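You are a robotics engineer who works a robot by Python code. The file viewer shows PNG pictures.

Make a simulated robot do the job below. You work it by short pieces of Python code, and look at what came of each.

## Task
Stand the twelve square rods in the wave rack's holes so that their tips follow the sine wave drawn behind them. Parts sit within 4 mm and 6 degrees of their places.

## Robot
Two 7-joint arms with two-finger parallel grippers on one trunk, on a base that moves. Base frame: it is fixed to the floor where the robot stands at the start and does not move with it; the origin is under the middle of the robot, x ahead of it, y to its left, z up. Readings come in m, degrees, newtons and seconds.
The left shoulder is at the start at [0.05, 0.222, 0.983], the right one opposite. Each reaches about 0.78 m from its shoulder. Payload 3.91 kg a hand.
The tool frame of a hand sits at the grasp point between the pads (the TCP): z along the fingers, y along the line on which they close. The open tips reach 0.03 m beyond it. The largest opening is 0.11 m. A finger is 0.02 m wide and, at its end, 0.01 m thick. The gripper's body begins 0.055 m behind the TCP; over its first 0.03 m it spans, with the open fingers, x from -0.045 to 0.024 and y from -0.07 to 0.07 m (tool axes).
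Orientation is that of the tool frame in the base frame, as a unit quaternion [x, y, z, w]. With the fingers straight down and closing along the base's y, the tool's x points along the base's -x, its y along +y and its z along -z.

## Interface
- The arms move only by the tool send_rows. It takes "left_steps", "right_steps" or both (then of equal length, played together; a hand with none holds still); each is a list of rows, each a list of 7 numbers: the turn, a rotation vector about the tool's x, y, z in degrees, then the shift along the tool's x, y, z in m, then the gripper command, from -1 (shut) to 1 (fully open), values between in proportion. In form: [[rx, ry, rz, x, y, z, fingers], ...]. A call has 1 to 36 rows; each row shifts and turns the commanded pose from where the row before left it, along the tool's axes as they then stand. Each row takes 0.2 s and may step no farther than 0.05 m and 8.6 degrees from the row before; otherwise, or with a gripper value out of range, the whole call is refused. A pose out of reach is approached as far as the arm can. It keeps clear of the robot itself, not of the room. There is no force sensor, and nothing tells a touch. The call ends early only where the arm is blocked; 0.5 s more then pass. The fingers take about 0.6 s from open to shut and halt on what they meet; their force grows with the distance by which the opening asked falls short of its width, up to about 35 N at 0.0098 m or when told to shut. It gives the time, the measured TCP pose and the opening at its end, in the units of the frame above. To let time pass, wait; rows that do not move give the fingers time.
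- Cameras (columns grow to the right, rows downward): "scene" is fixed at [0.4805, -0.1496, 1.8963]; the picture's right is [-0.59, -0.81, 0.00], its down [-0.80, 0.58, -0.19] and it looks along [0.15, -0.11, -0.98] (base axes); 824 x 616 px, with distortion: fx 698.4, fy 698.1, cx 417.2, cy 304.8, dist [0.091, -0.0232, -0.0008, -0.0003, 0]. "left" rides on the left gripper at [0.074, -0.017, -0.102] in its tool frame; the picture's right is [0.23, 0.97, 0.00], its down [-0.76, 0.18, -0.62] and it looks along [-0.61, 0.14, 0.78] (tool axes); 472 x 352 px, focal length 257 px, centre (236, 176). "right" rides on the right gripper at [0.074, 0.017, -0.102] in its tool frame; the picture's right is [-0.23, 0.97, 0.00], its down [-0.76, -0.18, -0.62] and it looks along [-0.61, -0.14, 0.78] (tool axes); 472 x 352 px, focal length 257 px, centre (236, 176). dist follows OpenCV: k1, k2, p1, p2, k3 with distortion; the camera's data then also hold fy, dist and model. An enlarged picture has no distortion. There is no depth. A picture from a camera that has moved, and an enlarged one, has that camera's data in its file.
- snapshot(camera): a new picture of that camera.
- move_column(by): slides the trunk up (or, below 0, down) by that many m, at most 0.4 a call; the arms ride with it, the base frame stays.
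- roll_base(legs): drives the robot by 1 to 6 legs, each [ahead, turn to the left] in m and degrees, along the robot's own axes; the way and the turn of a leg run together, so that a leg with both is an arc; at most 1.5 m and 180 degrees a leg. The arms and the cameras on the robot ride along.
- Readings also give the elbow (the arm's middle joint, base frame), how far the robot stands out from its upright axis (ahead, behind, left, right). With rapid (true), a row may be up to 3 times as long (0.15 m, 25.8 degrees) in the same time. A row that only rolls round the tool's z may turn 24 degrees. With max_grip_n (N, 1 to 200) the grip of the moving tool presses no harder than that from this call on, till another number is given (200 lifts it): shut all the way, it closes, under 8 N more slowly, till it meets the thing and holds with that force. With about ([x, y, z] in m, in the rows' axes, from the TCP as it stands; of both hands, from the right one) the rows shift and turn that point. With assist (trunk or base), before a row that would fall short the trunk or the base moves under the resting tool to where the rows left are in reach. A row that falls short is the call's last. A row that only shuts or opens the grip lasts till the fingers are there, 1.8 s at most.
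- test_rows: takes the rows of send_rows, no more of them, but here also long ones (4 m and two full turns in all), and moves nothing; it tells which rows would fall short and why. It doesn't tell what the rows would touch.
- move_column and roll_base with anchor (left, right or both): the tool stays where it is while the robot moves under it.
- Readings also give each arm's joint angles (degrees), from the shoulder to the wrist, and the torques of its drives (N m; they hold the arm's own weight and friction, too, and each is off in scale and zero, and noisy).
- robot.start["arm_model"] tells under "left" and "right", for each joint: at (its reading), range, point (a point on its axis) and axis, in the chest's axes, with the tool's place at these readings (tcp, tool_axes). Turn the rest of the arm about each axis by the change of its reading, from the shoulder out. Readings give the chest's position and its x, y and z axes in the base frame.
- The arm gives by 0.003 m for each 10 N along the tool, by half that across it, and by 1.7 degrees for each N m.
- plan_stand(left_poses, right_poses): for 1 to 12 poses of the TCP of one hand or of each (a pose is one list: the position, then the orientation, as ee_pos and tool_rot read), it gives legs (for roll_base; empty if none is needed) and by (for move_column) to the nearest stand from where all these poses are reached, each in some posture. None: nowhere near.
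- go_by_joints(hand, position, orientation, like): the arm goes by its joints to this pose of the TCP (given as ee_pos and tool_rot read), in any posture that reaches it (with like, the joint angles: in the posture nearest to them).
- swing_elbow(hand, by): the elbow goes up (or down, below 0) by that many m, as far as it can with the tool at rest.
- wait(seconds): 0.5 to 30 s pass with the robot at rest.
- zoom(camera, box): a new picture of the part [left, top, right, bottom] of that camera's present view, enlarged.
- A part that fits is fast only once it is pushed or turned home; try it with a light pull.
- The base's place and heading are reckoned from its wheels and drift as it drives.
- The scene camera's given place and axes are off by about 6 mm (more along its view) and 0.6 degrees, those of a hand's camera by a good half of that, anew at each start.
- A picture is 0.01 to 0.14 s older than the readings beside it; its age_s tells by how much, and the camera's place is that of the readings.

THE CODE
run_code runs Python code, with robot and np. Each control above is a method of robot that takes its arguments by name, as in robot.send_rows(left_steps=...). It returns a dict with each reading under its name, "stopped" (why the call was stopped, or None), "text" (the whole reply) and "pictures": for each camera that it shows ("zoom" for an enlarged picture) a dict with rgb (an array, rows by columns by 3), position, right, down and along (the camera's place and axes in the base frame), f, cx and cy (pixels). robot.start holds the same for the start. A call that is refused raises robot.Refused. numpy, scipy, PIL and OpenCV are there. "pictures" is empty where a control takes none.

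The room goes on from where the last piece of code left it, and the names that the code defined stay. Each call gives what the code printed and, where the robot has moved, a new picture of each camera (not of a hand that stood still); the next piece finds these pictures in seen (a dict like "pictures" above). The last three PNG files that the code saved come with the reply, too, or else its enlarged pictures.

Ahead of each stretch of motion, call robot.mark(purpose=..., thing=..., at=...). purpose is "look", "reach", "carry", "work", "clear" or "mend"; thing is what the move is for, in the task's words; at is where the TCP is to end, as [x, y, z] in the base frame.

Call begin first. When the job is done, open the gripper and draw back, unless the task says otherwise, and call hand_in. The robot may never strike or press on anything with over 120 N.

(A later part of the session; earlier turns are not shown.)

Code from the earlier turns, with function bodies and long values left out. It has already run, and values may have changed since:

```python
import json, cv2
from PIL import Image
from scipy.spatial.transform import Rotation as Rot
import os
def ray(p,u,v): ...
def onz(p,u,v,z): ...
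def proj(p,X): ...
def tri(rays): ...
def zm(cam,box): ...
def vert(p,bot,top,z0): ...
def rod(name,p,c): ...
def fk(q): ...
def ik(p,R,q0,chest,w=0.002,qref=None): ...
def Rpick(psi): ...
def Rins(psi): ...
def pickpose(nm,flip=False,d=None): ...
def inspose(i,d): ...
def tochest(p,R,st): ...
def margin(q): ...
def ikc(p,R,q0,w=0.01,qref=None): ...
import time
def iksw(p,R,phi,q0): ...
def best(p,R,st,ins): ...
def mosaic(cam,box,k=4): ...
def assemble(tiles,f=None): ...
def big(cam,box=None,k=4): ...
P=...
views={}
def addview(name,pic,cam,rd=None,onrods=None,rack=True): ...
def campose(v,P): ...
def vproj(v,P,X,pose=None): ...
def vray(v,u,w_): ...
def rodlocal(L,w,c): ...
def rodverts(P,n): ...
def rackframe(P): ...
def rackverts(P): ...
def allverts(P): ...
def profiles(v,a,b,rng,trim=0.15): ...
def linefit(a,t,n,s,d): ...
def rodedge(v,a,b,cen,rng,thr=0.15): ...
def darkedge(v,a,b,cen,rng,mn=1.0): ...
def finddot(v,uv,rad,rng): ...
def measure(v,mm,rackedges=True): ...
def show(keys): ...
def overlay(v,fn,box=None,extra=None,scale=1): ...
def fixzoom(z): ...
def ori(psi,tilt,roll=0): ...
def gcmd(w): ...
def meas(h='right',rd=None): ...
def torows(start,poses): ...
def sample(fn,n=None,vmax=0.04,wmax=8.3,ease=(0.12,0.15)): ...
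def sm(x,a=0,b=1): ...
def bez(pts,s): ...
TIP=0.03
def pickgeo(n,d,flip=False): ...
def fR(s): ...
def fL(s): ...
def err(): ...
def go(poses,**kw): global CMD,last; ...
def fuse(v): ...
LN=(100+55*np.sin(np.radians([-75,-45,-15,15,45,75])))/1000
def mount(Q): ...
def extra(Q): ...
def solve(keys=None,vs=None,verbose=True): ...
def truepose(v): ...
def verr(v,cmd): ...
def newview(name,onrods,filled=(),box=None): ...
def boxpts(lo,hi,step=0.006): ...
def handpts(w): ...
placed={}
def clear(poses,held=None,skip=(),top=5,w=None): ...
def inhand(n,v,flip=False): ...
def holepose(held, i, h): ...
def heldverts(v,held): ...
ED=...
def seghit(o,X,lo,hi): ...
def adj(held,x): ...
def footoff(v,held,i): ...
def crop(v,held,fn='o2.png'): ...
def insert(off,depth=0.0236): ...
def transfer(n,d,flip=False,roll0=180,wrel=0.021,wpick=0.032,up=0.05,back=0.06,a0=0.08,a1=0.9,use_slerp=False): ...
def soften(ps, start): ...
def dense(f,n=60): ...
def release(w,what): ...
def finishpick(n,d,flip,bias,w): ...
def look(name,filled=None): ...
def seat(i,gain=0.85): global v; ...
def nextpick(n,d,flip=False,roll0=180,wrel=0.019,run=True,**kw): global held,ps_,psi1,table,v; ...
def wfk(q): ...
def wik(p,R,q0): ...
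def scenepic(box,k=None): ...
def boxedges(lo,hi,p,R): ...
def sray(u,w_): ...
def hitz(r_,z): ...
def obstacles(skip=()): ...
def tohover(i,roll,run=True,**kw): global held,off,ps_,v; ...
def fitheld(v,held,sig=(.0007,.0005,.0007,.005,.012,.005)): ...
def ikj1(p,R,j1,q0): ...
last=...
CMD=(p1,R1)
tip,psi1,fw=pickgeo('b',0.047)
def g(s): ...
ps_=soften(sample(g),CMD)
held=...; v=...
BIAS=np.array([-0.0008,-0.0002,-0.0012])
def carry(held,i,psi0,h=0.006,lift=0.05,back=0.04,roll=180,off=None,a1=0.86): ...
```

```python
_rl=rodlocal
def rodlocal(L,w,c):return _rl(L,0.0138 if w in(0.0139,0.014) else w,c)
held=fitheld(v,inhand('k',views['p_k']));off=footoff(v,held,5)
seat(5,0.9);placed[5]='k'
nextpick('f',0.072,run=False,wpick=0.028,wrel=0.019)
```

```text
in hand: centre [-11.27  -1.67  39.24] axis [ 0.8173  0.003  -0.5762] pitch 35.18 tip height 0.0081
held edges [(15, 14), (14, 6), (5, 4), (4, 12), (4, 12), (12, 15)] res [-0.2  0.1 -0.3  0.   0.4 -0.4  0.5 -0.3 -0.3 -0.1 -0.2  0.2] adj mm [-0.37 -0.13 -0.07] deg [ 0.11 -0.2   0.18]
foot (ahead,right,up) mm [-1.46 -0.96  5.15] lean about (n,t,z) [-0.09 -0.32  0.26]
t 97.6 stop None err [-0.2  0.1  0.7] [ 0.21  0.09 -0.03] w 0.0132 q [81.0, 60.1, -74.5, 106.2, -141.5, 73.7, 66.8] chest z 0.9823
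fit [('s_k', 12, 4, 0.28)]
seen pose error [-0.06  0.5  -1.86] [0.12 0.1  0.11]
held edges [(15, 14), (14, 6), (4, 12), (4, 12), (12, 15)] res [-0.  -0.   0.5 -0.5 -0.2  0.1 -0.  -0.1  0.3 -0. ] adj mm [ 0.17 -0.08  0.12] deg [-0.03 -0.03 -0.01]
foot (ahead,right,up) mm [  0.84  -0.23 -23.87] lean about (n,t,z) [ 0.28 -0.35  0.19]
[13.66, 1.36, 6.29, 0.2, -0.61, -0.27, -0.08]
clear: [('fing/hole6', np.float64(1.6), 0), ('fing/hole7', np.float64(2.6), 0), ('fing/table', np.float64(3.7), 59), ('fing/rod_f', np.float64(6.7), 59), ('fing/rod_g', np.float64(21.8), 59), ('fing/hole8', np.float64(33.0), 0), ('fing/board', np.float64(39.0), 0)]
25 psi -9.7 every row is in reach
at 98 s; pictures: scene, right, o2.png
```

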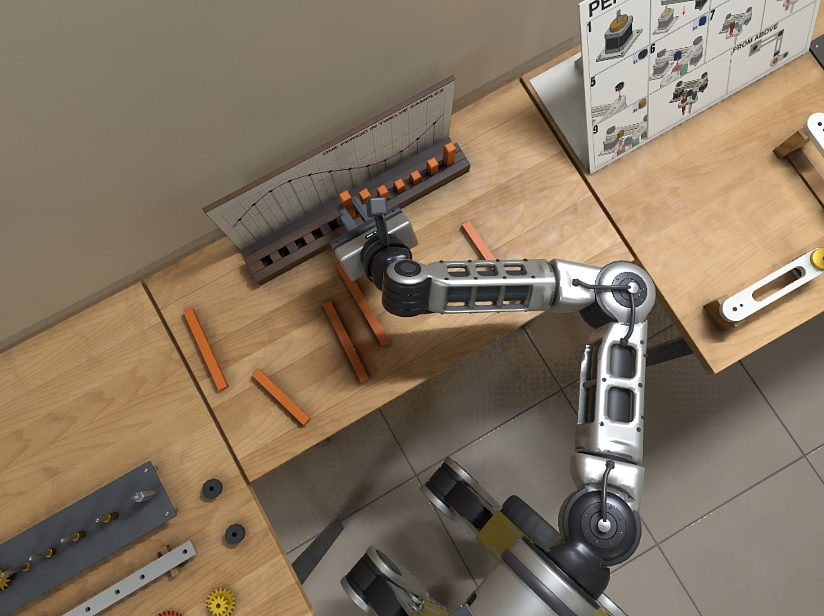

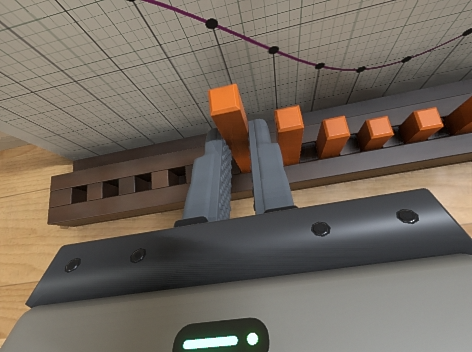

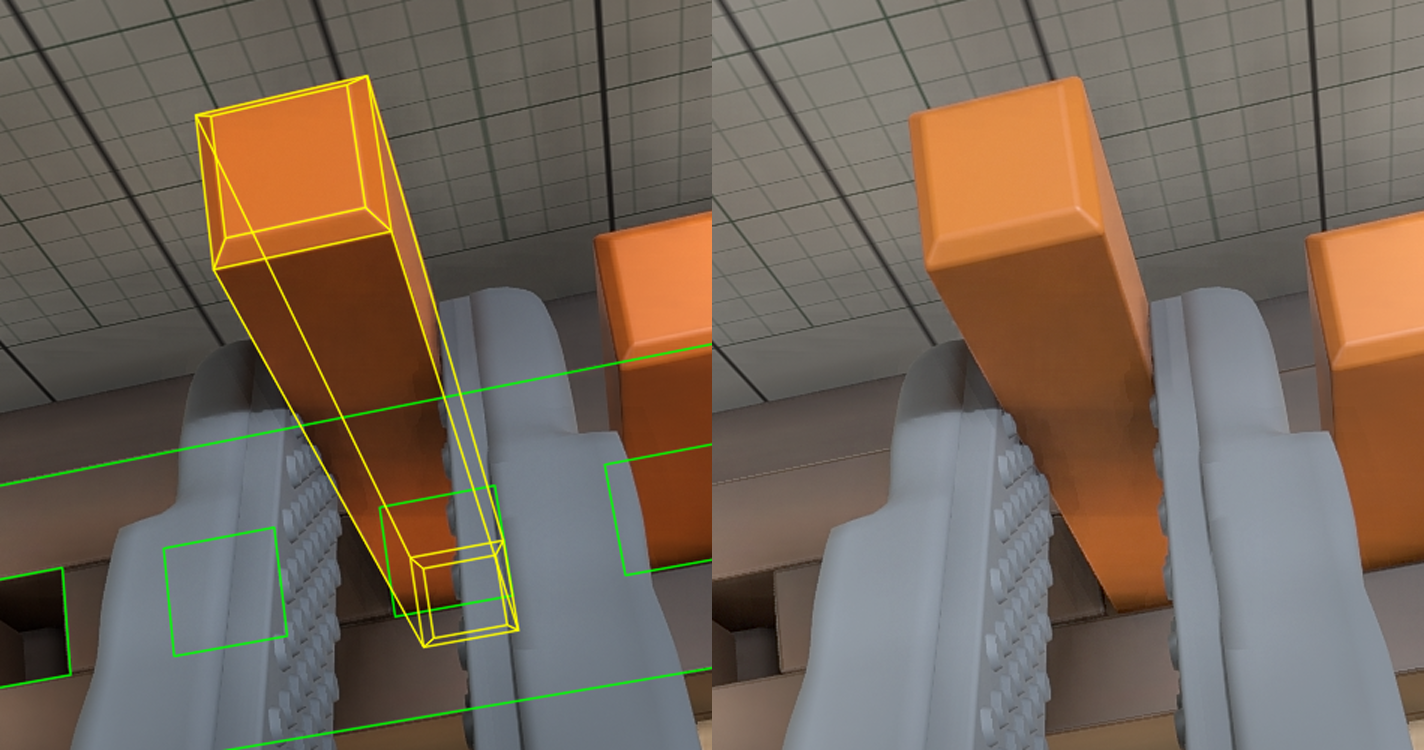

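```python
_soften=soften
def soften(ps,start):
    ps=_soften(ps,start)
    if np.linalg.norm(ps[0][0]-start[0])>0.012:
        ps=[(start[0]+0.4*(ps[0][0]-start[0]),start[1],ps[0][2])]+ps
    return ps
BIASH=np.array([-0.0002,0.0003,-0.0015]);BIAS=np.array([-0.0005,-0.0002,-0.0012])
nextpick('f',0.072,wpick=0.028,wrel=0.02,back=0.07,a0=0.1)
if held['n']=='f' and 0.0122<last['right_width']<0.0142:
    os.replace('o2.png','o1.png');tohover(4,180)
```

```text
clear: [('fing/hole7', np.float64(2.1), 0), ('fing/hole6', np.float64(2.1), 0), ('fing/table', np.float64(3.7), 59), ('fing/rod_f', np.float64(6.7), 59), ('fing/rod_g', np.float64(21.8), 59), ('fing/hole8', np.float64(32.6), 0), ('fing/board', np.float64(39.0), 0)]
27 psi -9.7 every row is in reach
t 98.4 stop None err [-1.5  0.2  0.2] [0.25 0.03 0.12] w 0.0204 q [81.1, 60.1, -74.4, 106.2, -141.4, 73.7, 66.7] chest z 0.9823
t 105.3 stop None err [-0.5  0.1 -0.9] [ 0.09 -0.06  0.22] w 0.0131 q [98.7, 44.1, -98.6, 123.7, -120.7, 91.1, -78.8] chest z 0.9825
fit [('p_f', 12, 0, 0.29)]
seen pose error [-0.73 -0.18 -1.78] [ 0.07 -0.1   0.19]
in hand: centre [-1.95 -0.08 32.16] axis [ 0.8183  0.0033 -0.5748] pitch 35.08 tip height 0.0076
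held edges [(5, 4), (4, 12), (4, 12), (12, 15)] res [-0.   0.  -0.  -0.1  0.2 -0.1 -0.1  0.1] adj mm [-0.05  0.02  0.01] deg [0.01 0.03 0.11]
clear: [('fing/hole6', np.float64(6.0), 75), ('held/rack', np.float64(7.5), 75), ('held/hole6', np.float64(13.6), 61), ('held/table', np.float64(27.8), 0), ('fing/table', np.float64(29.7), 0), ('fing/rod_g', np.float64(33.8), 0)]
clear: [('fing/hole6', np.float64(9.9), 63), ('held/hole6', np.float64(13.6), 59), ('held/rack', np.float64(20.9), 63)]
not run every row is in reach
at 105 s; pictures: scene, right, o1.png
```

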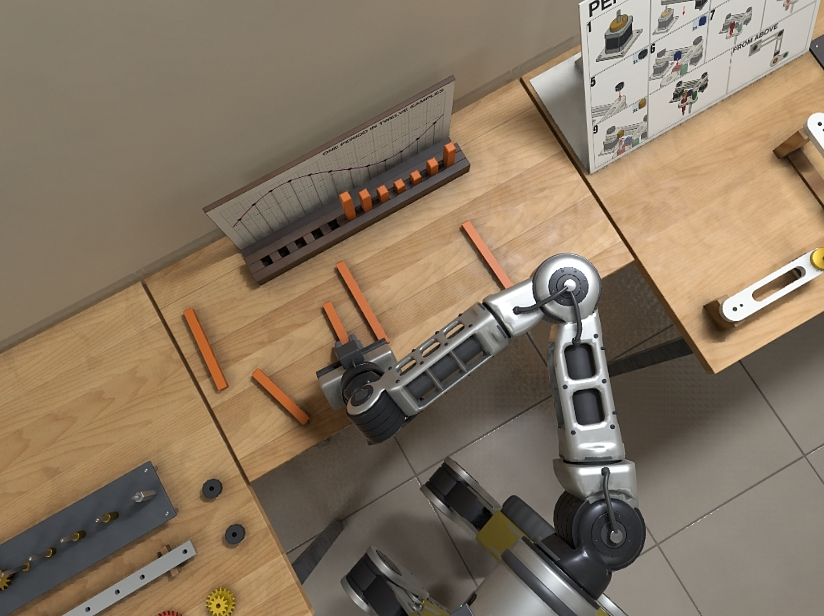

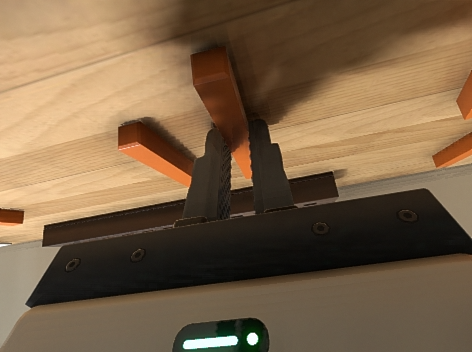

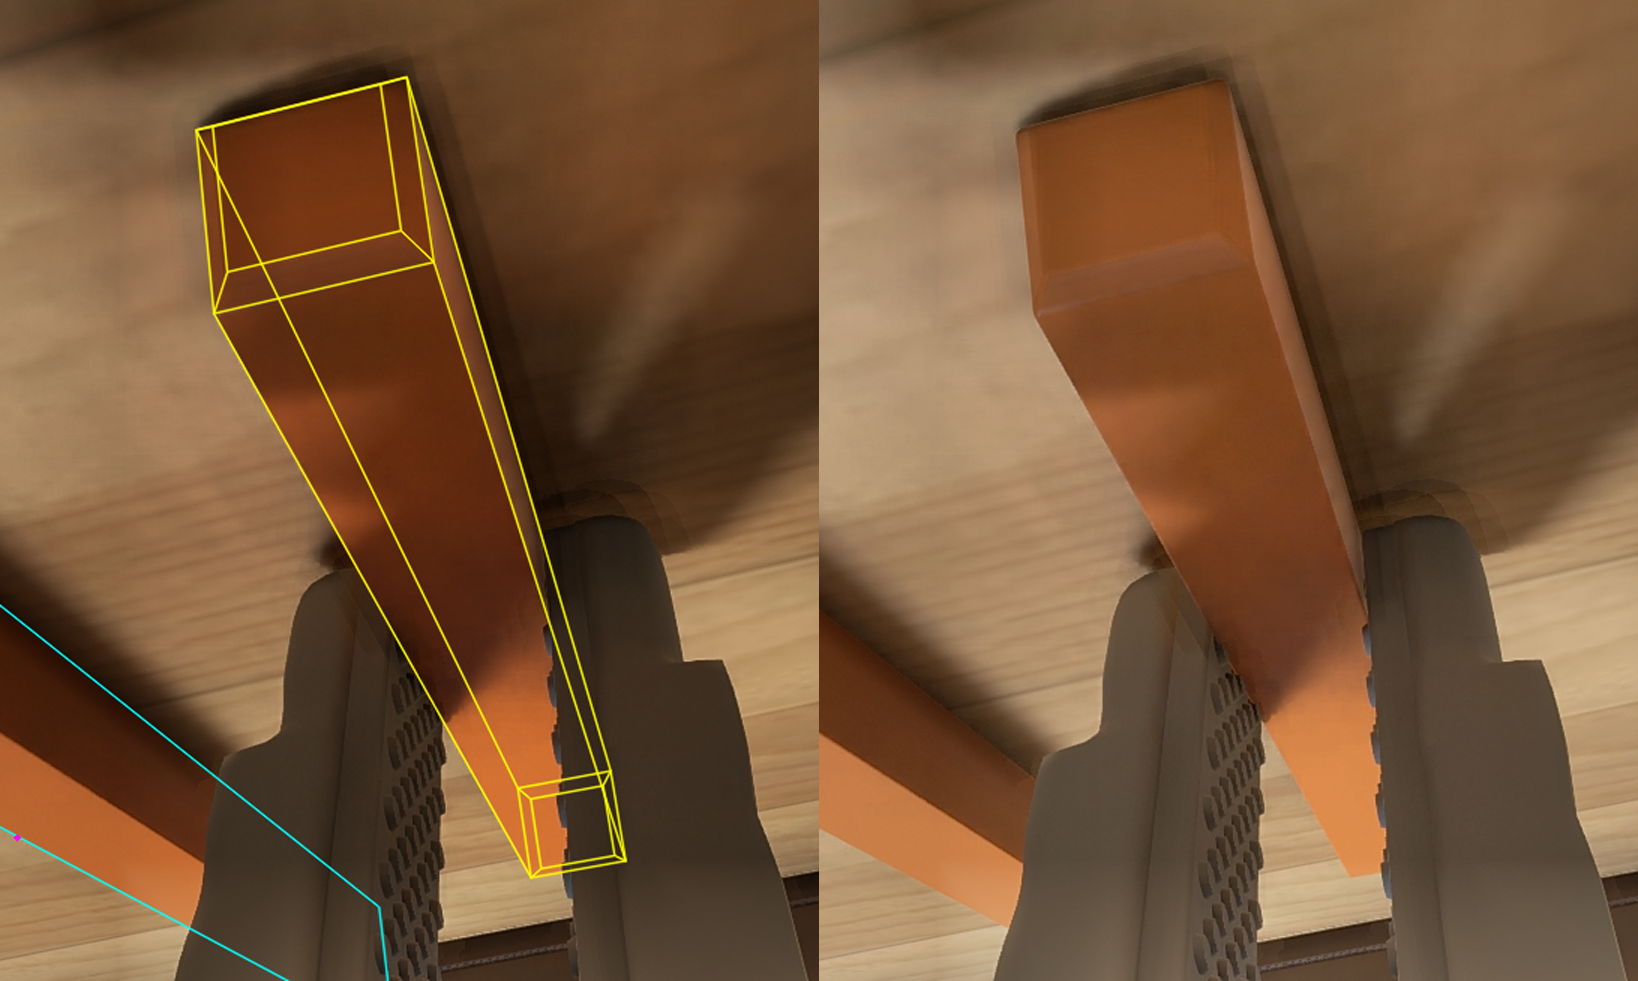

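```python
def carry(held,i,psi0,h=0.006,lift=0.05,back=0.04,roll=180,off=None,a1=0.84,side=0.006):
    p1,R1=holepose(held,i,h);p1=p1-(BIAS if off is None else off);o,n,t=rackframe(P);psi1=np.degrees(P['rack'][2])
    p0,R0=CMD;t0=p0+TIP*R0[:,2];t1=p1+TIP*R1[:,2]
    E0=Rot.from_matrix(ori(psi0,35).T@R0).as_rotvec();E1=Rot.from_matrix(ori(psi1,55,roll).T@R1).as_rotvec()
    zt=max(t1[2]+0.025,t0[2]+lift);t2=t1-side*t
    C=[t0,[t0[0],t0[1],(zt+t0[2])/2+0.015],[t0[0],t0[1],zt+.01],[*(t2-back*2.5*n)[:2],zt+.01],[*(t2-back*2*n)[:2],zt],[*(t2-back*n)[:2],zt],[*(t1-0.5*side*t-0.15*back*n)[:2],t1[2]+0.02],t1]
    def f(s):
        a=np.clip((s-0.04)/(a1-0.04),0,1);a=0.5*a+0.5*sm(a)
        R=ori(psi0+(psi1-psi0)*a,35+20*sm(a,0.3,1),roll*a)@Rot.from_rotvec((1-a)*E0+a*E1).as_matrix()
        return bez(C,s)-TIP*R[:,2],R,-1
    return f
def tohover(i,roll,run=True,**kw):
    global held,off,v,ps_
    f=carry(held,i,psi1,roll=roll,off=BIASH,**kw);ps_=soften(sample(f),CMD);D=dense(f,80)
    c=clear(D[4:],held,top=6);c2=clear(D[6:66],held,top=3)
    if c[0][1][0]<0.0045 or c2[0][1][0]<0.009 or not run: print('not run',robot.test_rows(right_steps=torows(CMD,ps_))['text']);return
    robot.mark(purpose='carry',thing='%.0f mm square rod to hole %d of the wave rack'%(held['L']*1000,i+1),at=holepose(held,i,-0.024)[0].round(4).tolist())
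    if not go(ps_):return
    v=look('h_'+held['n']);footoff(v,held,i);held=fitheld(v,held);off=footoff(v,held,i);crop(v,held)
def crop(v,held,fn='o2.png'):
    V=heldverts(v,held);U=vproj(v,P,V);box=(int(U[:,0].min()-130),max(0,int(U[:,1].min()-30)),int(U[:,0].max()+130),int(U[:,1].max()+60))
    overlay(v,fn,box=box,extra=[(V[a],V[b]) for a,b in ED],scale=1.1)
    a=np.array(Image.open(fn));b=cv2.resize((255*(v['pic']['rgb'][box[1]:box[3],box[0]:box[2]]/255)**0.75).astype(np.uint8),a.shape[1::-1],interpolation=cv2.INTER_CUBIC)
    Image.fromarray(np.hstack([a,b])).save(fn)
tohover(4,180)
```

```text
clear: [('fing/hole6', np.float64(6.0), 75), ('held/rack', np.float64(7.5), 75), ('held/hole6', np.float64(15.7), 75), ('held/table', np.float64(27.8), 0), ('fing/table', np.float64(29.7), 0), ('fing/rod_g', np.float64(33.9), 0)]
clear: [('held/hole6', np.float64(18.6), 58), ('fing/hole6', np.float64(19.3), 59), ('held/rack', np.float64(24.2), 59)]
t 110.9 stop None err [ 1.7 -1.5 -1.4] [-0.16 -0.05  0.17] w 0.013 q [83.4, 54.5, -72.6, 104.3, -140.9, 79.2, 65.9] chest z 0.986
fit [('h_f', 11, 9, 0.32)]
seen pose error [ 0.09 -0.99 -1.83] [-0.26 -0.05  0.18]
foot (ahead,right,up) mm [0.57 1.56 5.71] lean about (n,t,z) [-0.25  0.08  0.18]
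held edges [(15, 14), (14, 6), (5, 4), (4, 12), (4, 12), (12, 15)] res [-0.   0.   0.  -0.   0.1 -0.   0.4 -0.4 -0.1  0.2 -0.1  0.1] adj mm [-0.02  0.03 -0.14] deg [ 0.04 -0.14  0.04]
foot (ahead,right,up) mm [0.27 1.55 5.68] lean about (n,t,z) [-0.21 -0.05  0.22]
at 111 s; pictures: scene, right, o2.png
```

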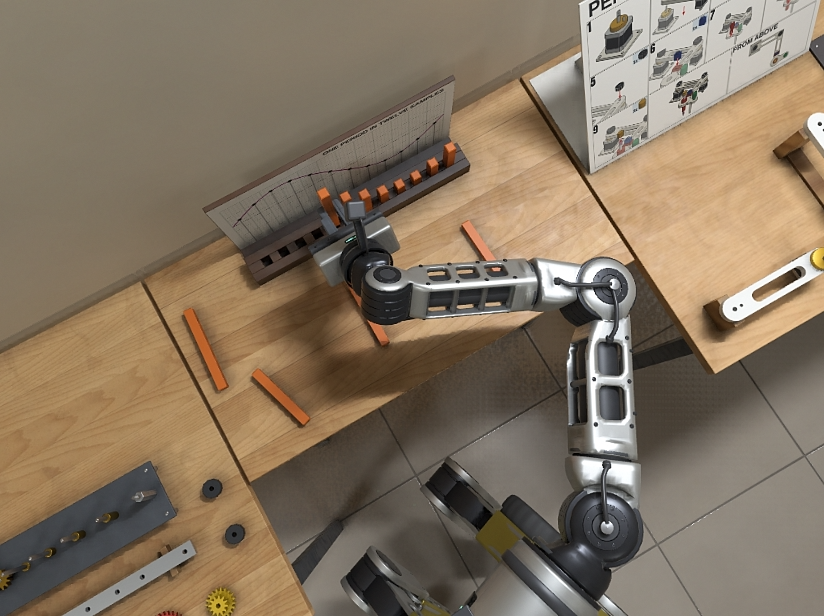

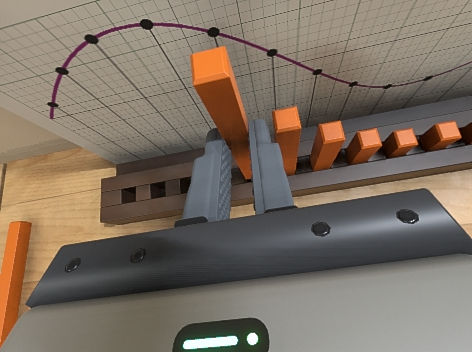

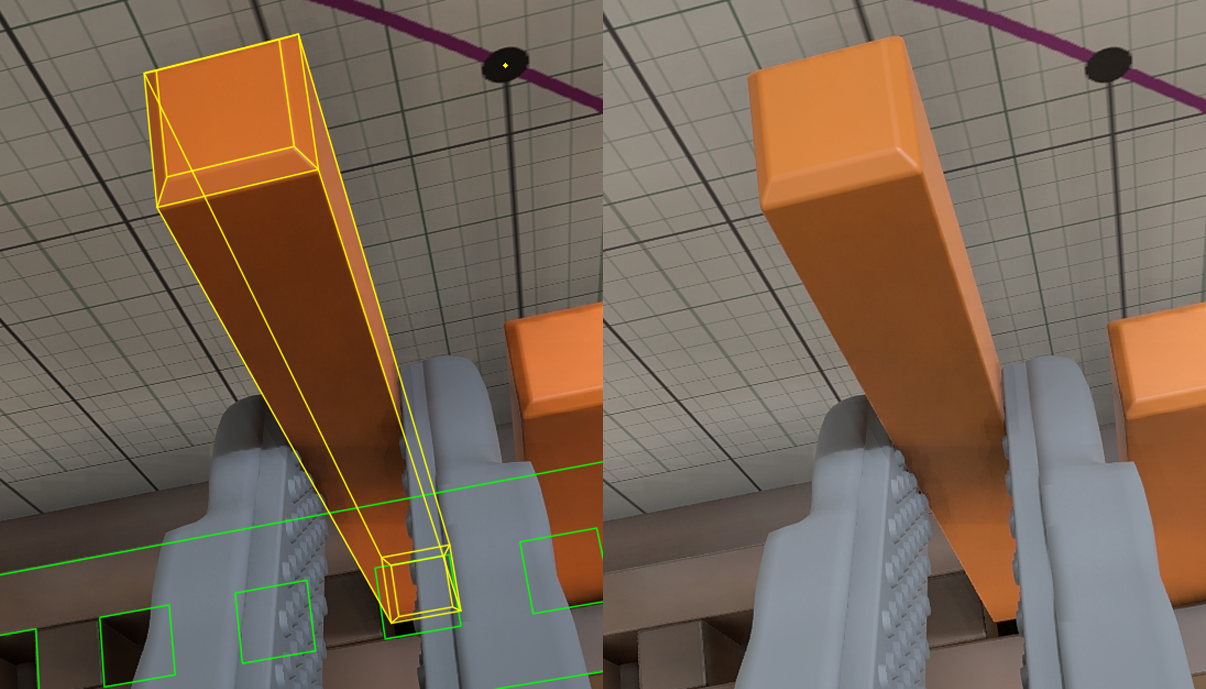

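```python
seat(4,0.7);placed[4]='f'
nextpick('j',0.074,run=False,wpick=0.028,wrel=0.0195,back=0.07,a0=0.1)
```

```text
t 112.4 stop None err [-1.  -1.  -0.2] [-0.21 -0.1   0.01] w 0.013 q [79.9, 54.6, -73.8, 105.0, -144.4, 77.1, 68.6] chest z 0.986
fit [('s_f', 10, 5, 0.32)]
seen pose error [-0.29  0.21 -1.95] [-0.25 -0.02  0.21]
held edges [(15, 14), (14, 6), (4, 12), (4, 12), (12, 15)] res [-0.1  0.1  0.1 -0.3 -0.4  0.5 -0.3  0.2 -0.1 -0. ] adj mm [ 0.04 -0.05  0.07] deg [0.03 0.12 0.02]
foot (ahead,right,up) mm [ -0.27  -0.77 -23.69] lean about (n,t,z) [-0.19  0.03  0.27]
[13.98, 1.59, 6.04, 0.54, -0.63, -0.37, 0.03]
clear: [('fing/hole5', np.float64(2.0), 0), ('fing/table', np.float64(3.7), 59), ('fing/hole6', np.float64(3.9), 2), ('fing/rod_j', np.float64(6.7), 57), ('fing/hole7', np.float64(33.7), 0), ('fing/board', np.float64(39.9), 0), ('fing/rack', np.float64(42.2), 0)]
27 psi -3.7 every row is in reach
at 112 s; pictures: scene, right, o2.png
```

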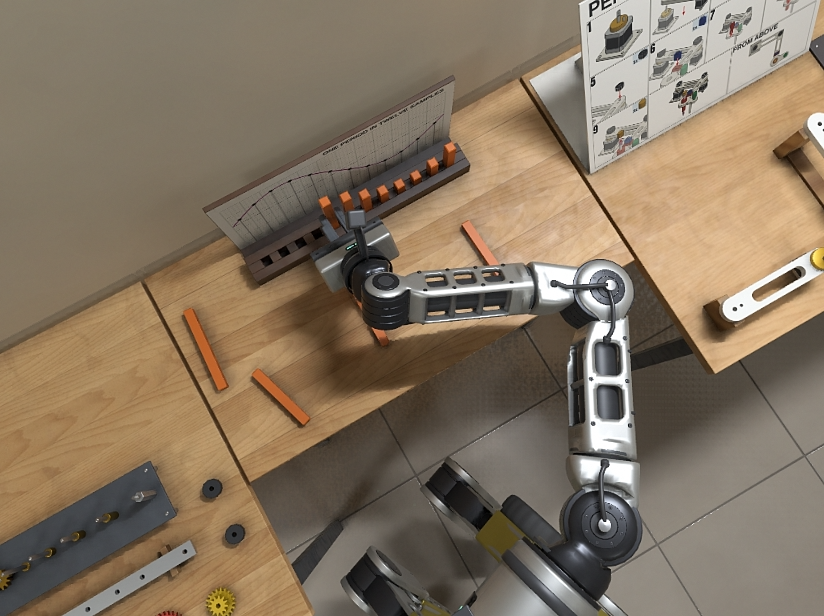

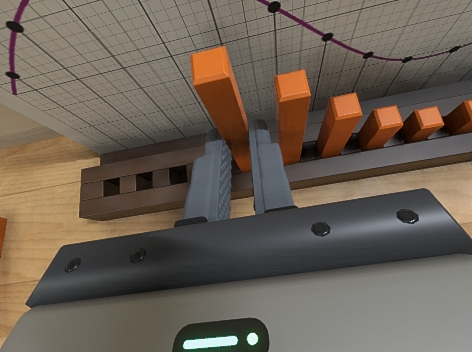

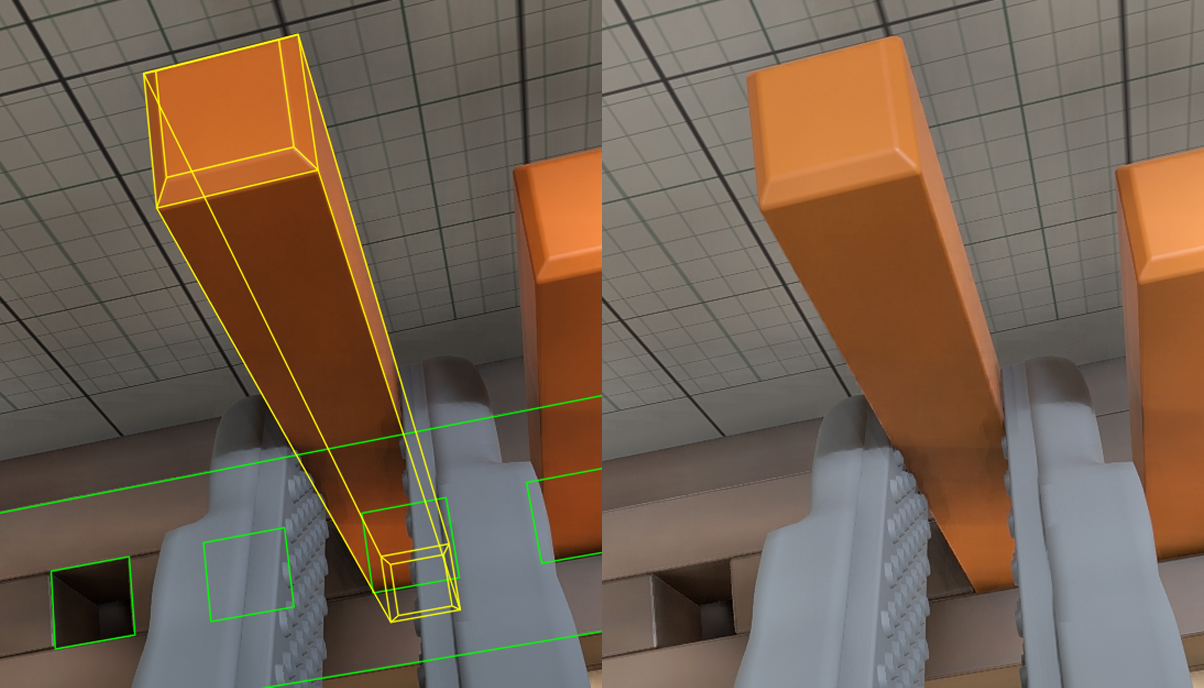

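```python
ETYP=np.array([-0.00015,0.0002,-0.0019]);BIASH=ETYP.copy();BIAS=np.array([-0.0005,-0.0002,-0.0015])
def seat(i,k=0.65):
    global v
    o,n,t=rackframe(P);e=verr(v,CMD)[0]/1000-ETYP;oe=off-k*np.array([e@n,e@t,0]);print('correct by',(-oe[:2]*1000).round(2))
    if not go(insert(oe)):return
    v=look('s_'+held['n'],list(placed)+[i]);h3=fitheld(v,held);footoff(v,h3,i);crop(v,h3);print(last['right_joint torques'])
nextpick('j',0.074,wpick=0.028,wrel=0.0205,back=0.07,a0=0.1)
if held['n']=='j' and 0.0122<last['right_width']<0.0142:
    os.replace('o2.png','o1.png');tohover(3,180,side=0.012)
```

```text
clear: [('fing/hole5', np.float64(2.5), 0), ('fing/hole6', np.float64(3.4), 2), ('fing/table', np.float64(4.0), 59), ('fing/rod_j', np.float64(6.7), 57), ('fing/hole7', np.float64(33.3), 0), ('fing/board', np.float64(39.9), 0), ('fing/rack', np.float64(42.2), 0)]
27 psi -3.7 every row is in reach
t 113.4 stop None err [-1.  -1.  -0.2] [-0.21 -0.1   0.01] w 0.0202 q [79.9, 54.6, -73.8, 105.0, -144.4, 77.1, 68.6] chest z 0.9859
t 120.3 stop None err [-0.1 -1.7 -0.6] [0.05 0.05 0.08] w 0.0131 q [86.9, 103.3, -86.2, 129.8, -113.8, 64.5, -132.9] chest z 0.9833
fit [('p_j', 1, 0, 0.07)]
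seen pose error [-0.47 -1.19 -1.57] [ 0.08 -0.03  0.12]
in hand: centre [ 2.81  0.92 29.42] axis [ 0.8189  0.0021 -0.5739] pitch 35.02 tip height 0.0081
held edges [(5, 4), (4, 12), (4, 12), (12, 15), (11, 10), (10, 14), (14, 6)] res [ 0.1  0.  -0.5 -0.   0.3  1.5 -1.1 -0.5  1.6  3.7 -0.5 -6.7  0.1 -0.3] adj mm [ 0.44 -0.07 -0.14] deg [-0.27 -0.28  0.04]
clear: [('fing/hole5', np.float64(6.1), 75), ('held/rack', np.float64(7.9), 75), ('held/hole5', np.float64(15.8), 75), ('held/table', np.float64(28.0), 0), ('fing/table', np.float64(30.3), 0), ('fing/hole6', np.float64(36.1), 75)]
clear: [('fing/hole5', np.float64(15.8), 59), ('held/hole5', np.float64(20.5), 57), ('held/rack', np.float64(24.6), 59)]
t 126.1 stop None err [-0.9 -0.3 -0. ] [ 0.09 -0.16  0.17] w 0.0131 q [82.6, 48.4, -69.9, 102.0, -142.7, 83.2, 66.1] chest z 0.9827
fit [('h_j', 5, 8, 0.47)]
seen pose error [ 0.14  0.44 -0.58] [ 0.01 -0.11  0.16]
foot (ahead,right,up) mm [ 0.43 -0.39  7.37] lean about (n,t,z) [0.03 0.11 0.16]
held edges [(5, 4), (4, 12), (4, 12), (12, 15), (15, 11), (11, 10), (14, 6)] res [ 0.6 -0.5  0.3 -0.3 -0.2  0.3  0.   0.3 -0.7 -0.1  0.4  0.4  0.5 -0.2] adj mm [ 0.35  0.02 -0.57] deg [ 0.02 -0.16  0.  ]
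foot (ahead,right,up) mm [-0.35 -0.37  7.72] lean about (n,t,z) [ 0.03 -0.05  0.18]
at 126 s; pictures: scene, right, o1.png, o2.png
```

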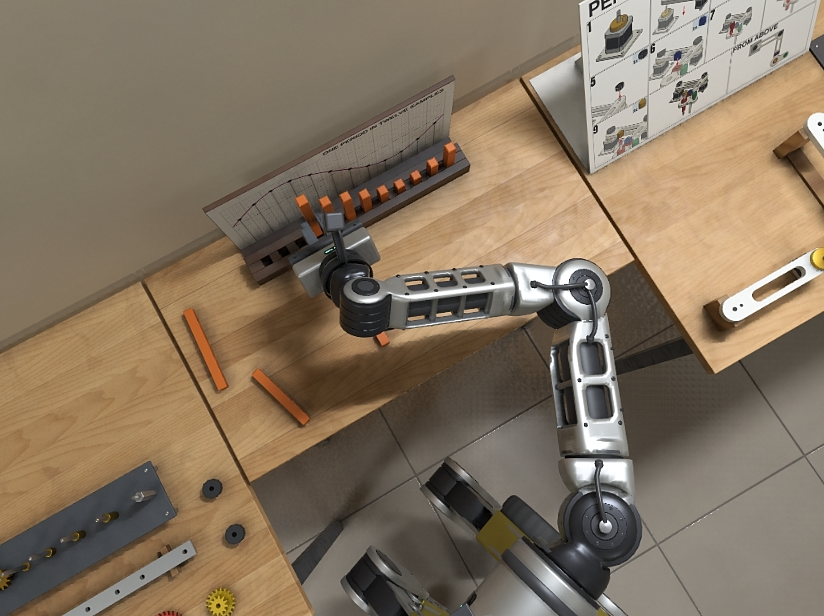

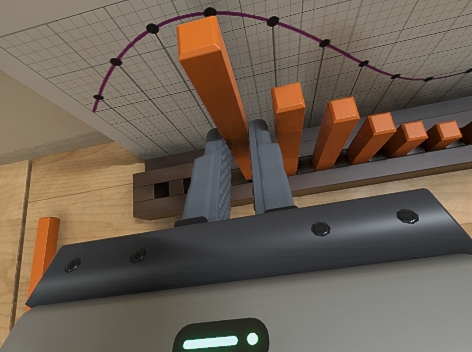

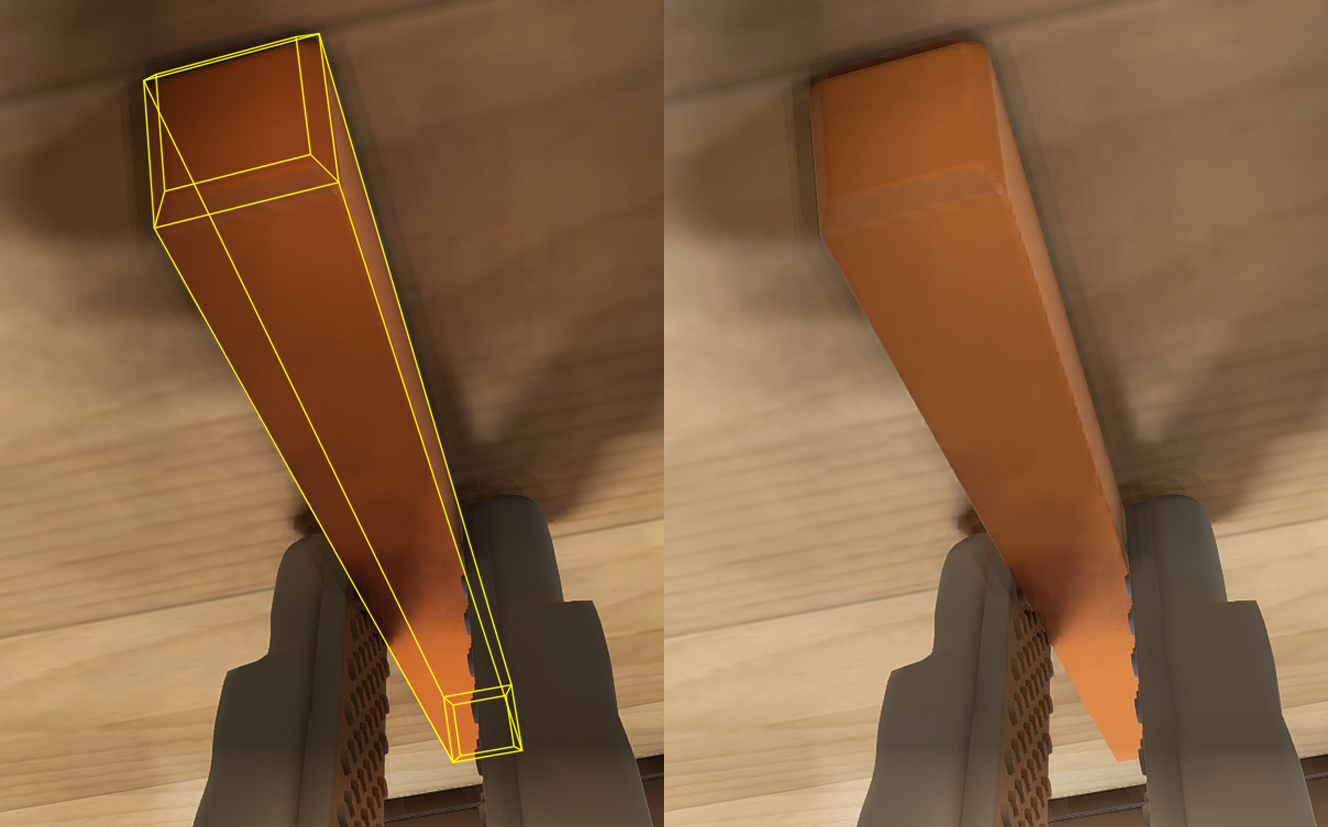

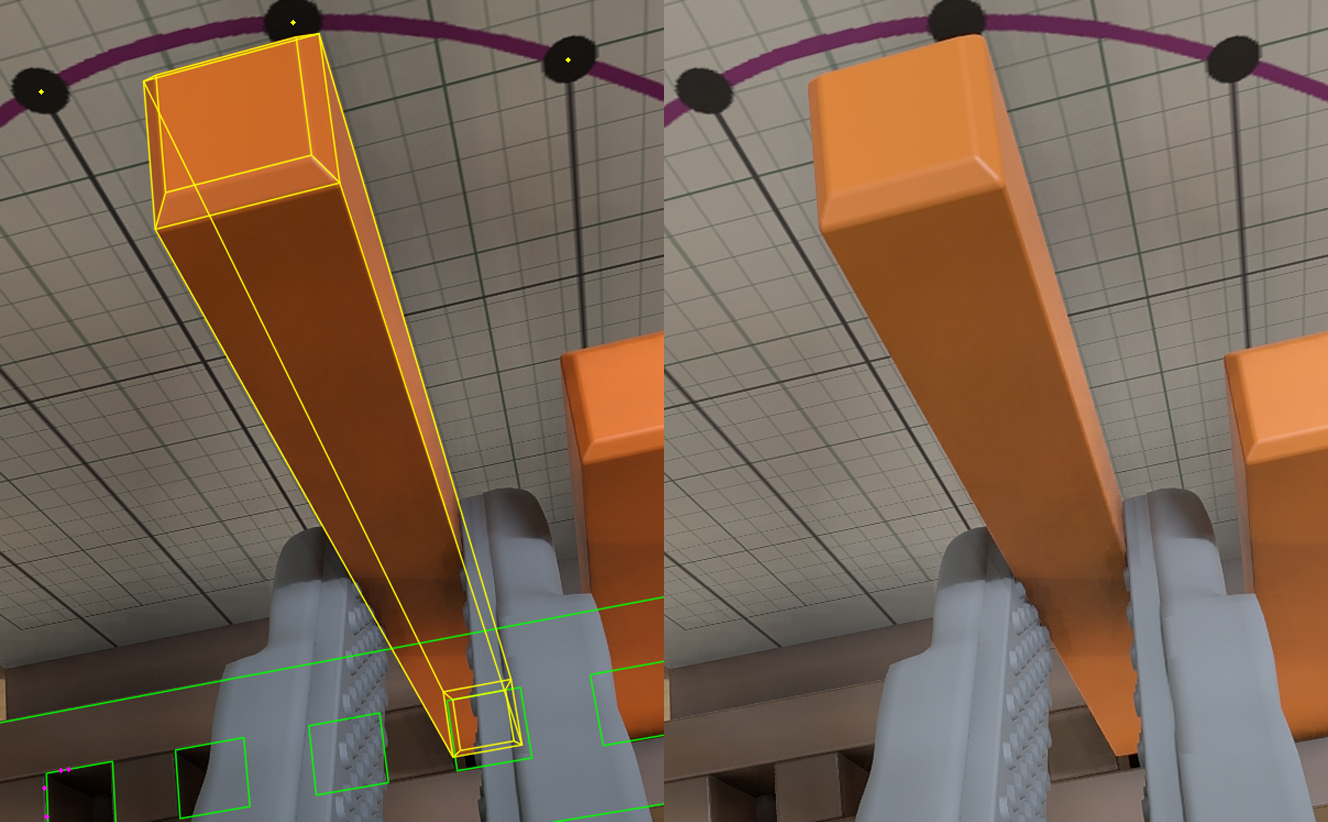

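```python
t0=time.time()
use=['s','s3','r0','r1','r2','a_e']+[n for n in views if n[:2] in('h_','s_')]
solve([k for k in P if k not in('out','left') and (not k.startswith('v_') or k[2:] in use)],use)
show(['zT','hR','hole','rack','right','board','dots','w']);print(time.time()-t0)
print((P['dots']-LN[[3,4,5,5,4,3,2,1,0,0,1,2]])*1000)
for n in use[6:]:print(n,*verr(views[n],views[n]['cmd']))
held=fitheld(v,held);off=footoff(v,held,3)
```

```text
fit [('s', 92, 12, 0.39), ('s3', 6, 0, 0.27), ('r0', 88, 6, 0.17), ('r1', 73, 1, 0.26), ('r2', 44, 0, 0.3), ('a_e', 41, 0, 0.25), ('h_i', 30, 6, 0.2), ('s_i', 28, 5, 0.25), ('h_e', 30, 7, 0.23), ('s_e', 24, 4, 0.17), ('h_h', 26, 6, 0.19), ('s_h', 23, 6, 0.19), ('h_l', 20, 6, 0.17), ('s_l', 16, 6, 0.23), ('h_b', 20, 7, 0.17), ('s_b', 18, 5, 0.17), ('h_d', 14, 6, 0.16), ('s_d', 16, 5, 0.21), ('h_k', 12, 10, 0.19), ('s_k', 12, 4, 0.22), ('h_f', 11, 9, 0.24), ('s_f', 10, 5, 0.21), ('h_j', 5, 8, 0.2)]
zT [799.76] +- [0.35]
hR [29.73] +- [0.07]
hole [15.26 15.48] +- [0.02 0.02]
rack [ 838.65 -124.38 -117.43] +- [0.3  0.18 0.59]
right [-2.44  0.59 -6.3  -0.97  4.85 -1.38] +- [0.11 0.24 0.37 0.57 0.36 0.56]
board [45.1  -0.57] +- [0.06 0.03]
dots [118.87 143.77 158.01 158.47 143.97 119.43  91.22  66.7   52.47  52.43
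  66.6   91.07] +- [0.13 0.13 0.13 0.16 0.15 0.12 0.1  0.1  0.11 0.11 0.11 0.11]
w [13.79] +- [0.02]
6.3628294467926025
[4.63941192 4.88127527 4.88424669 5.34226837 5.08348078 5.19588978
 5.45561684 5.59061249 5.59351981 5.56067654 5.49094308 5.30073846]
h_i [-0.92 -0.4  -0.01] [-0.14  0.02 -0.06]
s_i [-1.27  0.08  0.02] [-0.25 -0.02 -0.02]
h_e [-1.36  0.85 -0.46] [-0.07  0.06 -0.15]
s_e [-1.23  0.38 -0.35] [-0.04  0.08 -0.17]
h_h [-0.58  0.96 -1.37] [ 0.18  0.11 -0.06]
s_h [-1.17  0.12 -0.81] [0.36 0.11 0.07]
h_l [-1.18  0.46  0.03] [-0.19  0.01  0.01]
s_l [-1.95  0.09 -0.23] [-0.22  0.04 -0.02]
h_b [0.44 0.4  0.1 ] [-0.11 -0.21 -0.05]
s_b [0.05 0.24 0.18] [-0.18 -0.21 -0.01]
h_d [ 0.29 -0.37 -1.68] [-0.07 -0.17 -0.11]
s_d [-0.1  -0.29 -1.57] [-0.08 -0.13 -0.13]
h_k [-0.79  1.07 -1.1 ] [-0.3   0.16  0.07]
s_k [ 0.    0.37 -1.52] [0.12 0.09 0.04]
h_f [ 0.22 -1.1  -1.52] [-0.32 -0.06  0.12]
s_f [-0.18  0.09 -1.65] [-0.3  -0.05  0.13]
h_j [ 0.34  0.28 -0.26] [-0.05 -0.09  0.1 ]
held edges [(5, 4), (4, 12), (4, 12), (12, 15), (15, 11), (11, 10), (14, 6)] res [ 0.6 -0.6  0.3 -0.3 -0.2  0.2  0.   0.1 -0.6 -0.1  0.4  0.3  0.3 -0.2] adj mm [ 0.09 -0.02 -0.32] deg [ 0.02 -0.    0.02]
foot (ahead,right,up) mm [-0.23 -0.43  7.35] lean about (n,t,z) [-0.01 -0.06  0.29]
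at 126 s; pictures: none, as the robot has not moved
```

```python
ETYP=np.array([-0.0001,0.0001,-0.0014]);BIASH=ETYP.copy();BIAS=np.array([-0.0005,-0.0004,-0.0011]);HT=0.008
def seat(i,k=0.65):
    global v
    o,n,t=rackframe(P);e=verr(v,CMD)[0]/1000-ETYP;oe=off-k*np.array([e@n,e@t,0.7*e[2]]);print('correct by',(-oe[:2]*1000).round(2))
    if not go(insert(oe)):return
    v=look('s_'+held['n'],list(placed)+[i]);h3=fitheld(v,held);footoff(v,h3,i);crop(v,h3);print(last['right_joint torques'])
seat(3);placed[3]='j'
nextpick('g',0.074,run=False,wpick=0.028,wrel=0.0195,back=0.07,a0=0.1)
```

```text
correct by [0.51 0.28]
t 127.8 stop None err [ 0.1 -0.6  0.9] [ 0.2  -0.17  0.23] w 0.0131 q [79.0, 49.2, -71.1, 102.9, -145.9, 80.6, 68.6] chest z 0.9827
fit [('s_j', 9, 4, 0.3)]
seen pose error [ 0.08 -0.09 -0.36] [ 0.09 -0.13  0.21]
held edges [(4, 12), (4, 12), (12, 15), (15, 11), (11, 10), (10, 14), (14, 6)] res [-0.2  0.4 -0.4  0.2  0.   0.1 -0.6 -0.1  0.4  0.3  0.3 -0.4  0.3 -0.2] adj mm [ 0.07  0.01 -0.14] deg [ 0.03 -0.06 -0.01]
foot (ahead,right,up) mm [ -0.13  -0.   -23.11] lean about (n,t,z) [ 0.12 -0.1   0.43]
[14.77, 0.85, 6.19, 0.02, -0.69, -0.18, -0.06]
clear: [('fing/hole4', np.float64(2.6), 0), ('fing/hole5', np.float64(3.1), 0), ('fing/table', np.float64(3.4), 59), ('fing/rod_g', np.float64(6.5), 57), ('fing/hole6', np.float64(29.0), 0), ('fing/board', np.float64(39.4), 0), ('fing/rack', np.float64(42.4), 0)]
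27 psi -6.8 every row is in reach
at 128 s; pictures: scene, right, o2.png
```

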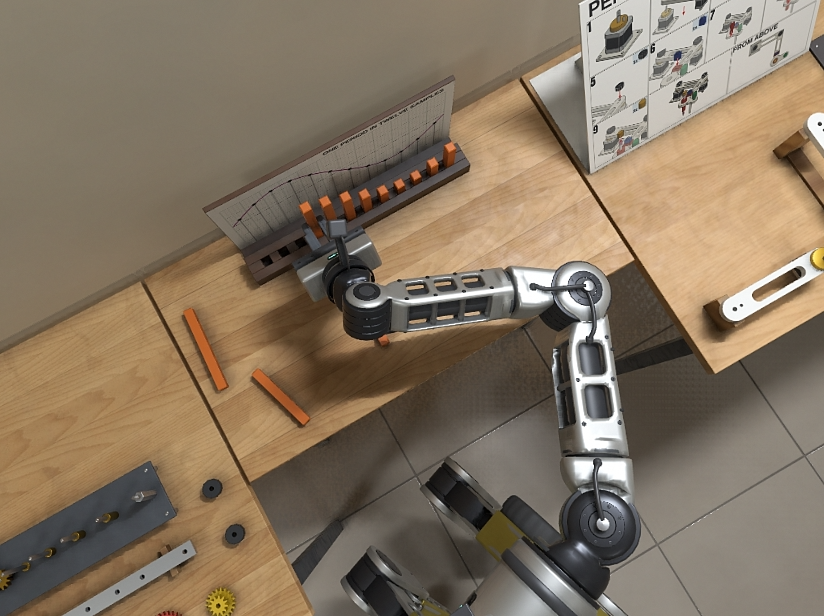

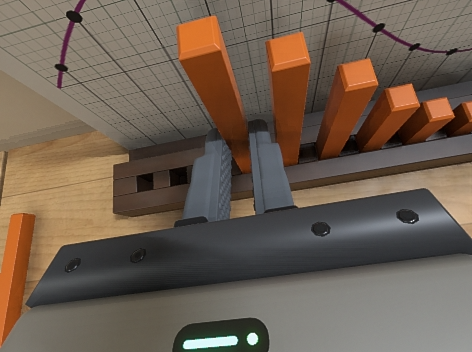

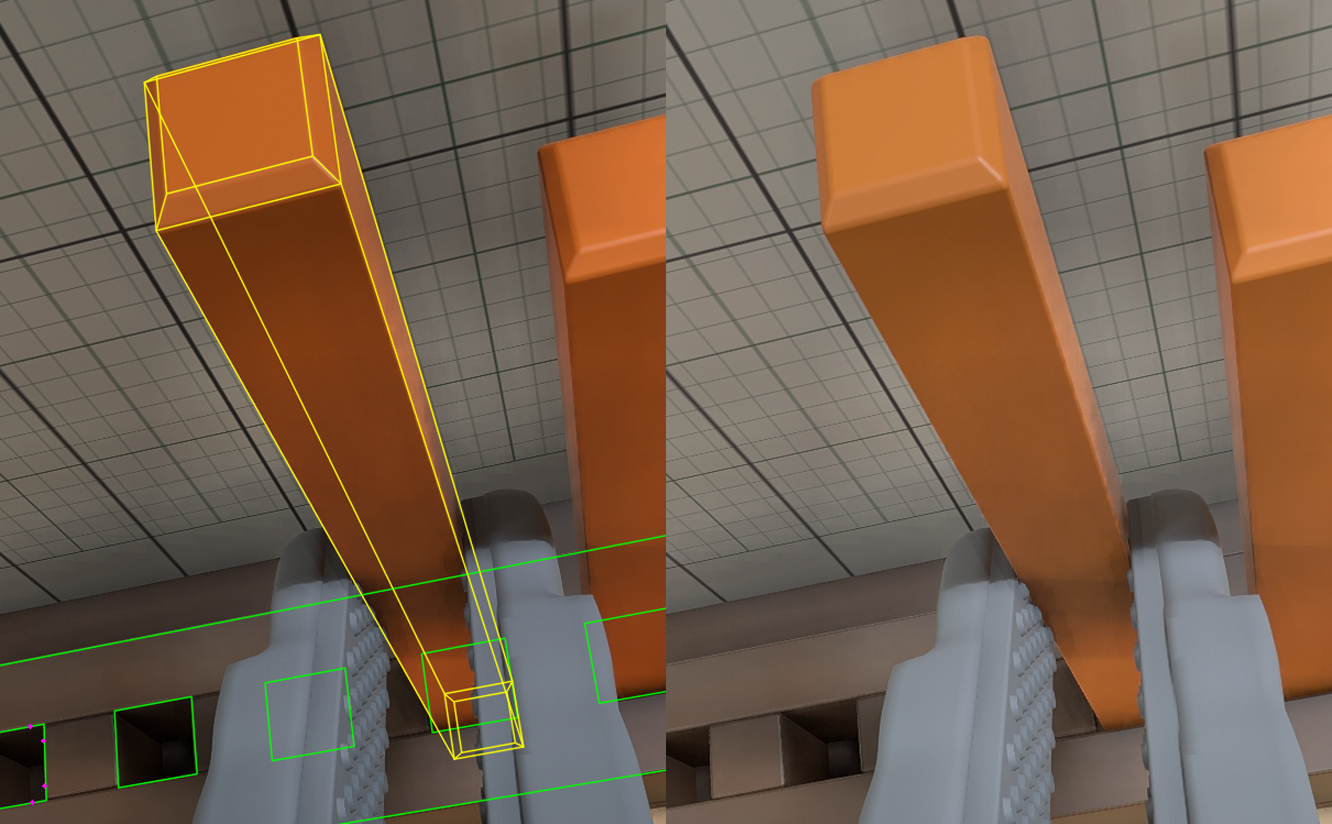

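```python
_measure=measure
def outer(v,mm):
    V=rackverts(P);pose=campose(v,P);o,n,t=rackframe(P);out=[]
    v['obs']=[x for x in v['obs'] if not(x[0]=='rack' and x[1]>=48)]
    def seg(i,j,a,b,inside):
        A,B=V[i]+a*(V[j]-V[i]),V[i]+b*(V[j]-V[i])
        if (((np.array([A,B])-pose[0])@pose[1][:,2])<0.05).any():return
        U=vproj(v,P,np.array([A,B,(A+B)/2+inside*0.005]));sc=v['pic']['f']/(((A+B)/2-pose[0])@pose[1][:,2])/1000
        e=darkedge(v,U[0],U[1],U[2],max(2,mm*sc),0.7)
        if e is not None:v['obs'].append(('rack',i,j,e))
    seg(48,49,0,0.5,t);seg(48,49,0.5,1,t)
    for a in np.arange(0,0.99,0.125):seg(48,51,a,a+0.125,-n)
def measure(v,mm,rackedges=True):
    _measure(v,mm,rackedges)
    if v['cam']=='right':outer(v,min(mm,1.5))
hv=[n for n in views if n[:2] in('h_','s_')]
for mm in(1.5,0.6):
    for n in hv:outer(views[n],mm)
    solve(['out'],hv)
show(['out'])
nextpick('g',0.074,wpick=0.028,wrel=0.02,back=0.07,a0=0.1)
if held['n']=='g' and 0.0122<last['right_width']<0.0142:
    os.replace('o2.png','o1.png');tohover(2,180,side=0.008)
```

```text
fit [('h_i', 35, 6, 0.25), ('s_i', 33, 5, 0.31), ('h_e', 35, 7, 0.31), ('s_e', 30, 4, 0.24), ('h_h', 30, 6, 0.23), ('s_h', 28, 6, 0.26), ('h_l', 24, 6, 0.19), ('s_l', 20, 6, 0.29), ('h_b', 27, 7, 0.24), ('s_b', 25, 5, 0.23), ('h_d', 22, 6, 0.28), ('s_d', 24, 5, 0.32), ('h_k', 20, 10, 0.31), ('s_k', 19, 4, 0.29), ('h_f', 17, 9, 0.3), ('s_f', 18, 5, 0.5), ('h_j', 11, 8, 0.38), ('s_j', 15, 4, 0.43)]
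fit [('h_i', 35, 6, 0.25), ('s_i', 33, 5, 0.31), ('h_e', 35, 7, 0.31), ('s_e', 30, 4, 0.24), ('h_h', 30, 6, 0.23), ('s_h', 28, 6, 0.26), ('h_l', 24, 6, 0.19), ('s_l', 20, 6, 0.29), ('h_b', 27, 7, 0.24), ('s_b', 25, 5, 0.23), ('h_d', 22, 6, 0.28), ('s_d', 24, 5, 0.32), ('h_k', 20, 10, 0.31), ('s_k', 19, 4, 0.29), ('h_f', 17, 9, 0.3), ('s_f', 18, 5, 0.5), ('h_j', 11, 8, 0.38), ('s_j', 15, 4, 0.42)]
out [21.49 21.5  29.66 30.  ] +- [ 0.02 20.    0.04 20.  ]
clear: [('fing/hole4', np.float64(2.9), 0), ('fing/hole5', np.float64(2.9), 0), ('fing/table', np.float64(3.4), 59), ('fing/rod_g', np.float64(6.5), 57), ('fing/hole6', np.float64(28.7), 0), ('fing/board', np.float64(39.4), 0), ('fing/rack', np.float64(42.4), 0)]
27 psi -6.8 every row is in reach
t 128.5 stop None err [ 0.3 -0.7  0.7] [ 0.1  -0.01  0.18] w 0.0202 q [79.0, 49.1, -71.1, 102.8, -145.9, 80.7, 68.5] chest z 0.9827
t 135.4 stop None err [ 0.5  1.1 -0. ] [ 0.06 -0.24  0.08] w 0.0126 q [95.4, 56.1, -94.2, 120.4, -122.3, 84.3, -95.8] chest z 0.9769
fit [('p_g', 4, 0, 0.07)]
seen pose error [ 0.8   0.69 -0.8 ] [ 0.06 -0.24  0.15]
in hand: centre [ 3.87 -1.31 28.94] axis [ 0.8168  0.0026 -0.5769] pitch 35.23 tip height 0.0084
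held edges [(4, 12), (4, 12), (12, 15), (15, 11), (10, 14), (14, 6)] res [-0.   0.1 -0.  -0.2  0.3  0.3 -0.6 -0.4  1.8 -0.6  0.3 -0.1] adj mm [-0.17  0.2  -0.36] deg [ 0.14 -0.13  0.03]
clear: [('fing/hole4', np.float64(6.3), 75), ('held/rack', np.float64(7.4), 75), ('held/hole4', np.float64(16.0), 75), ('held/table', np.float64(26.7), 0), ('fing/table', np.float64(29.5), 0), ('fing/hole5', np.float64(32.3), 75)]
clear: [('fing/hole4', np.float64(14.7), 59), ('held/hole4', np.float64(19.4), 57), ('held/rack', np.float64(24.1), 59)]
t 141.1 stop None err [1.4 0.5 0.3] [-0.17 -0.1   0.06] w 0.0126 q [82.4, 42.4, -68.9, 99.0, -144.9, 86.4, 66.6] chest z 0.9768
fit [('h_g', 7, 5, 0.39)]
seen pose error [ 0.85  0.81 -1.27] [-0.37  0.   -0.08]
foot (ahead,right,up) mm [ 0.92 -0.21  6.15] lean about (n,t,z) [-0.36  0.04 -0.08]
held edges [(5, 4), (4, 12), (4, 12), (12, 15), (15, 11), (11, 10), (14, 6)] res [ 0.6 -0.6  0.6 -0.3 -0.3  0.1 -0.   0.1 -0.7 -0.1  0.4  0.3 -0.  -0.1] adj mm [-0.34  0.04 -0.04] deg [ 0.08 -0.04  0.06]
foot (ahead,right,up) mm [ 0.82 -0.24  5.81] lean about (n,t,z) [-0.31  0.    0.  ]
at 141 s; pictures: scene, right, o1.png, o2.png
```

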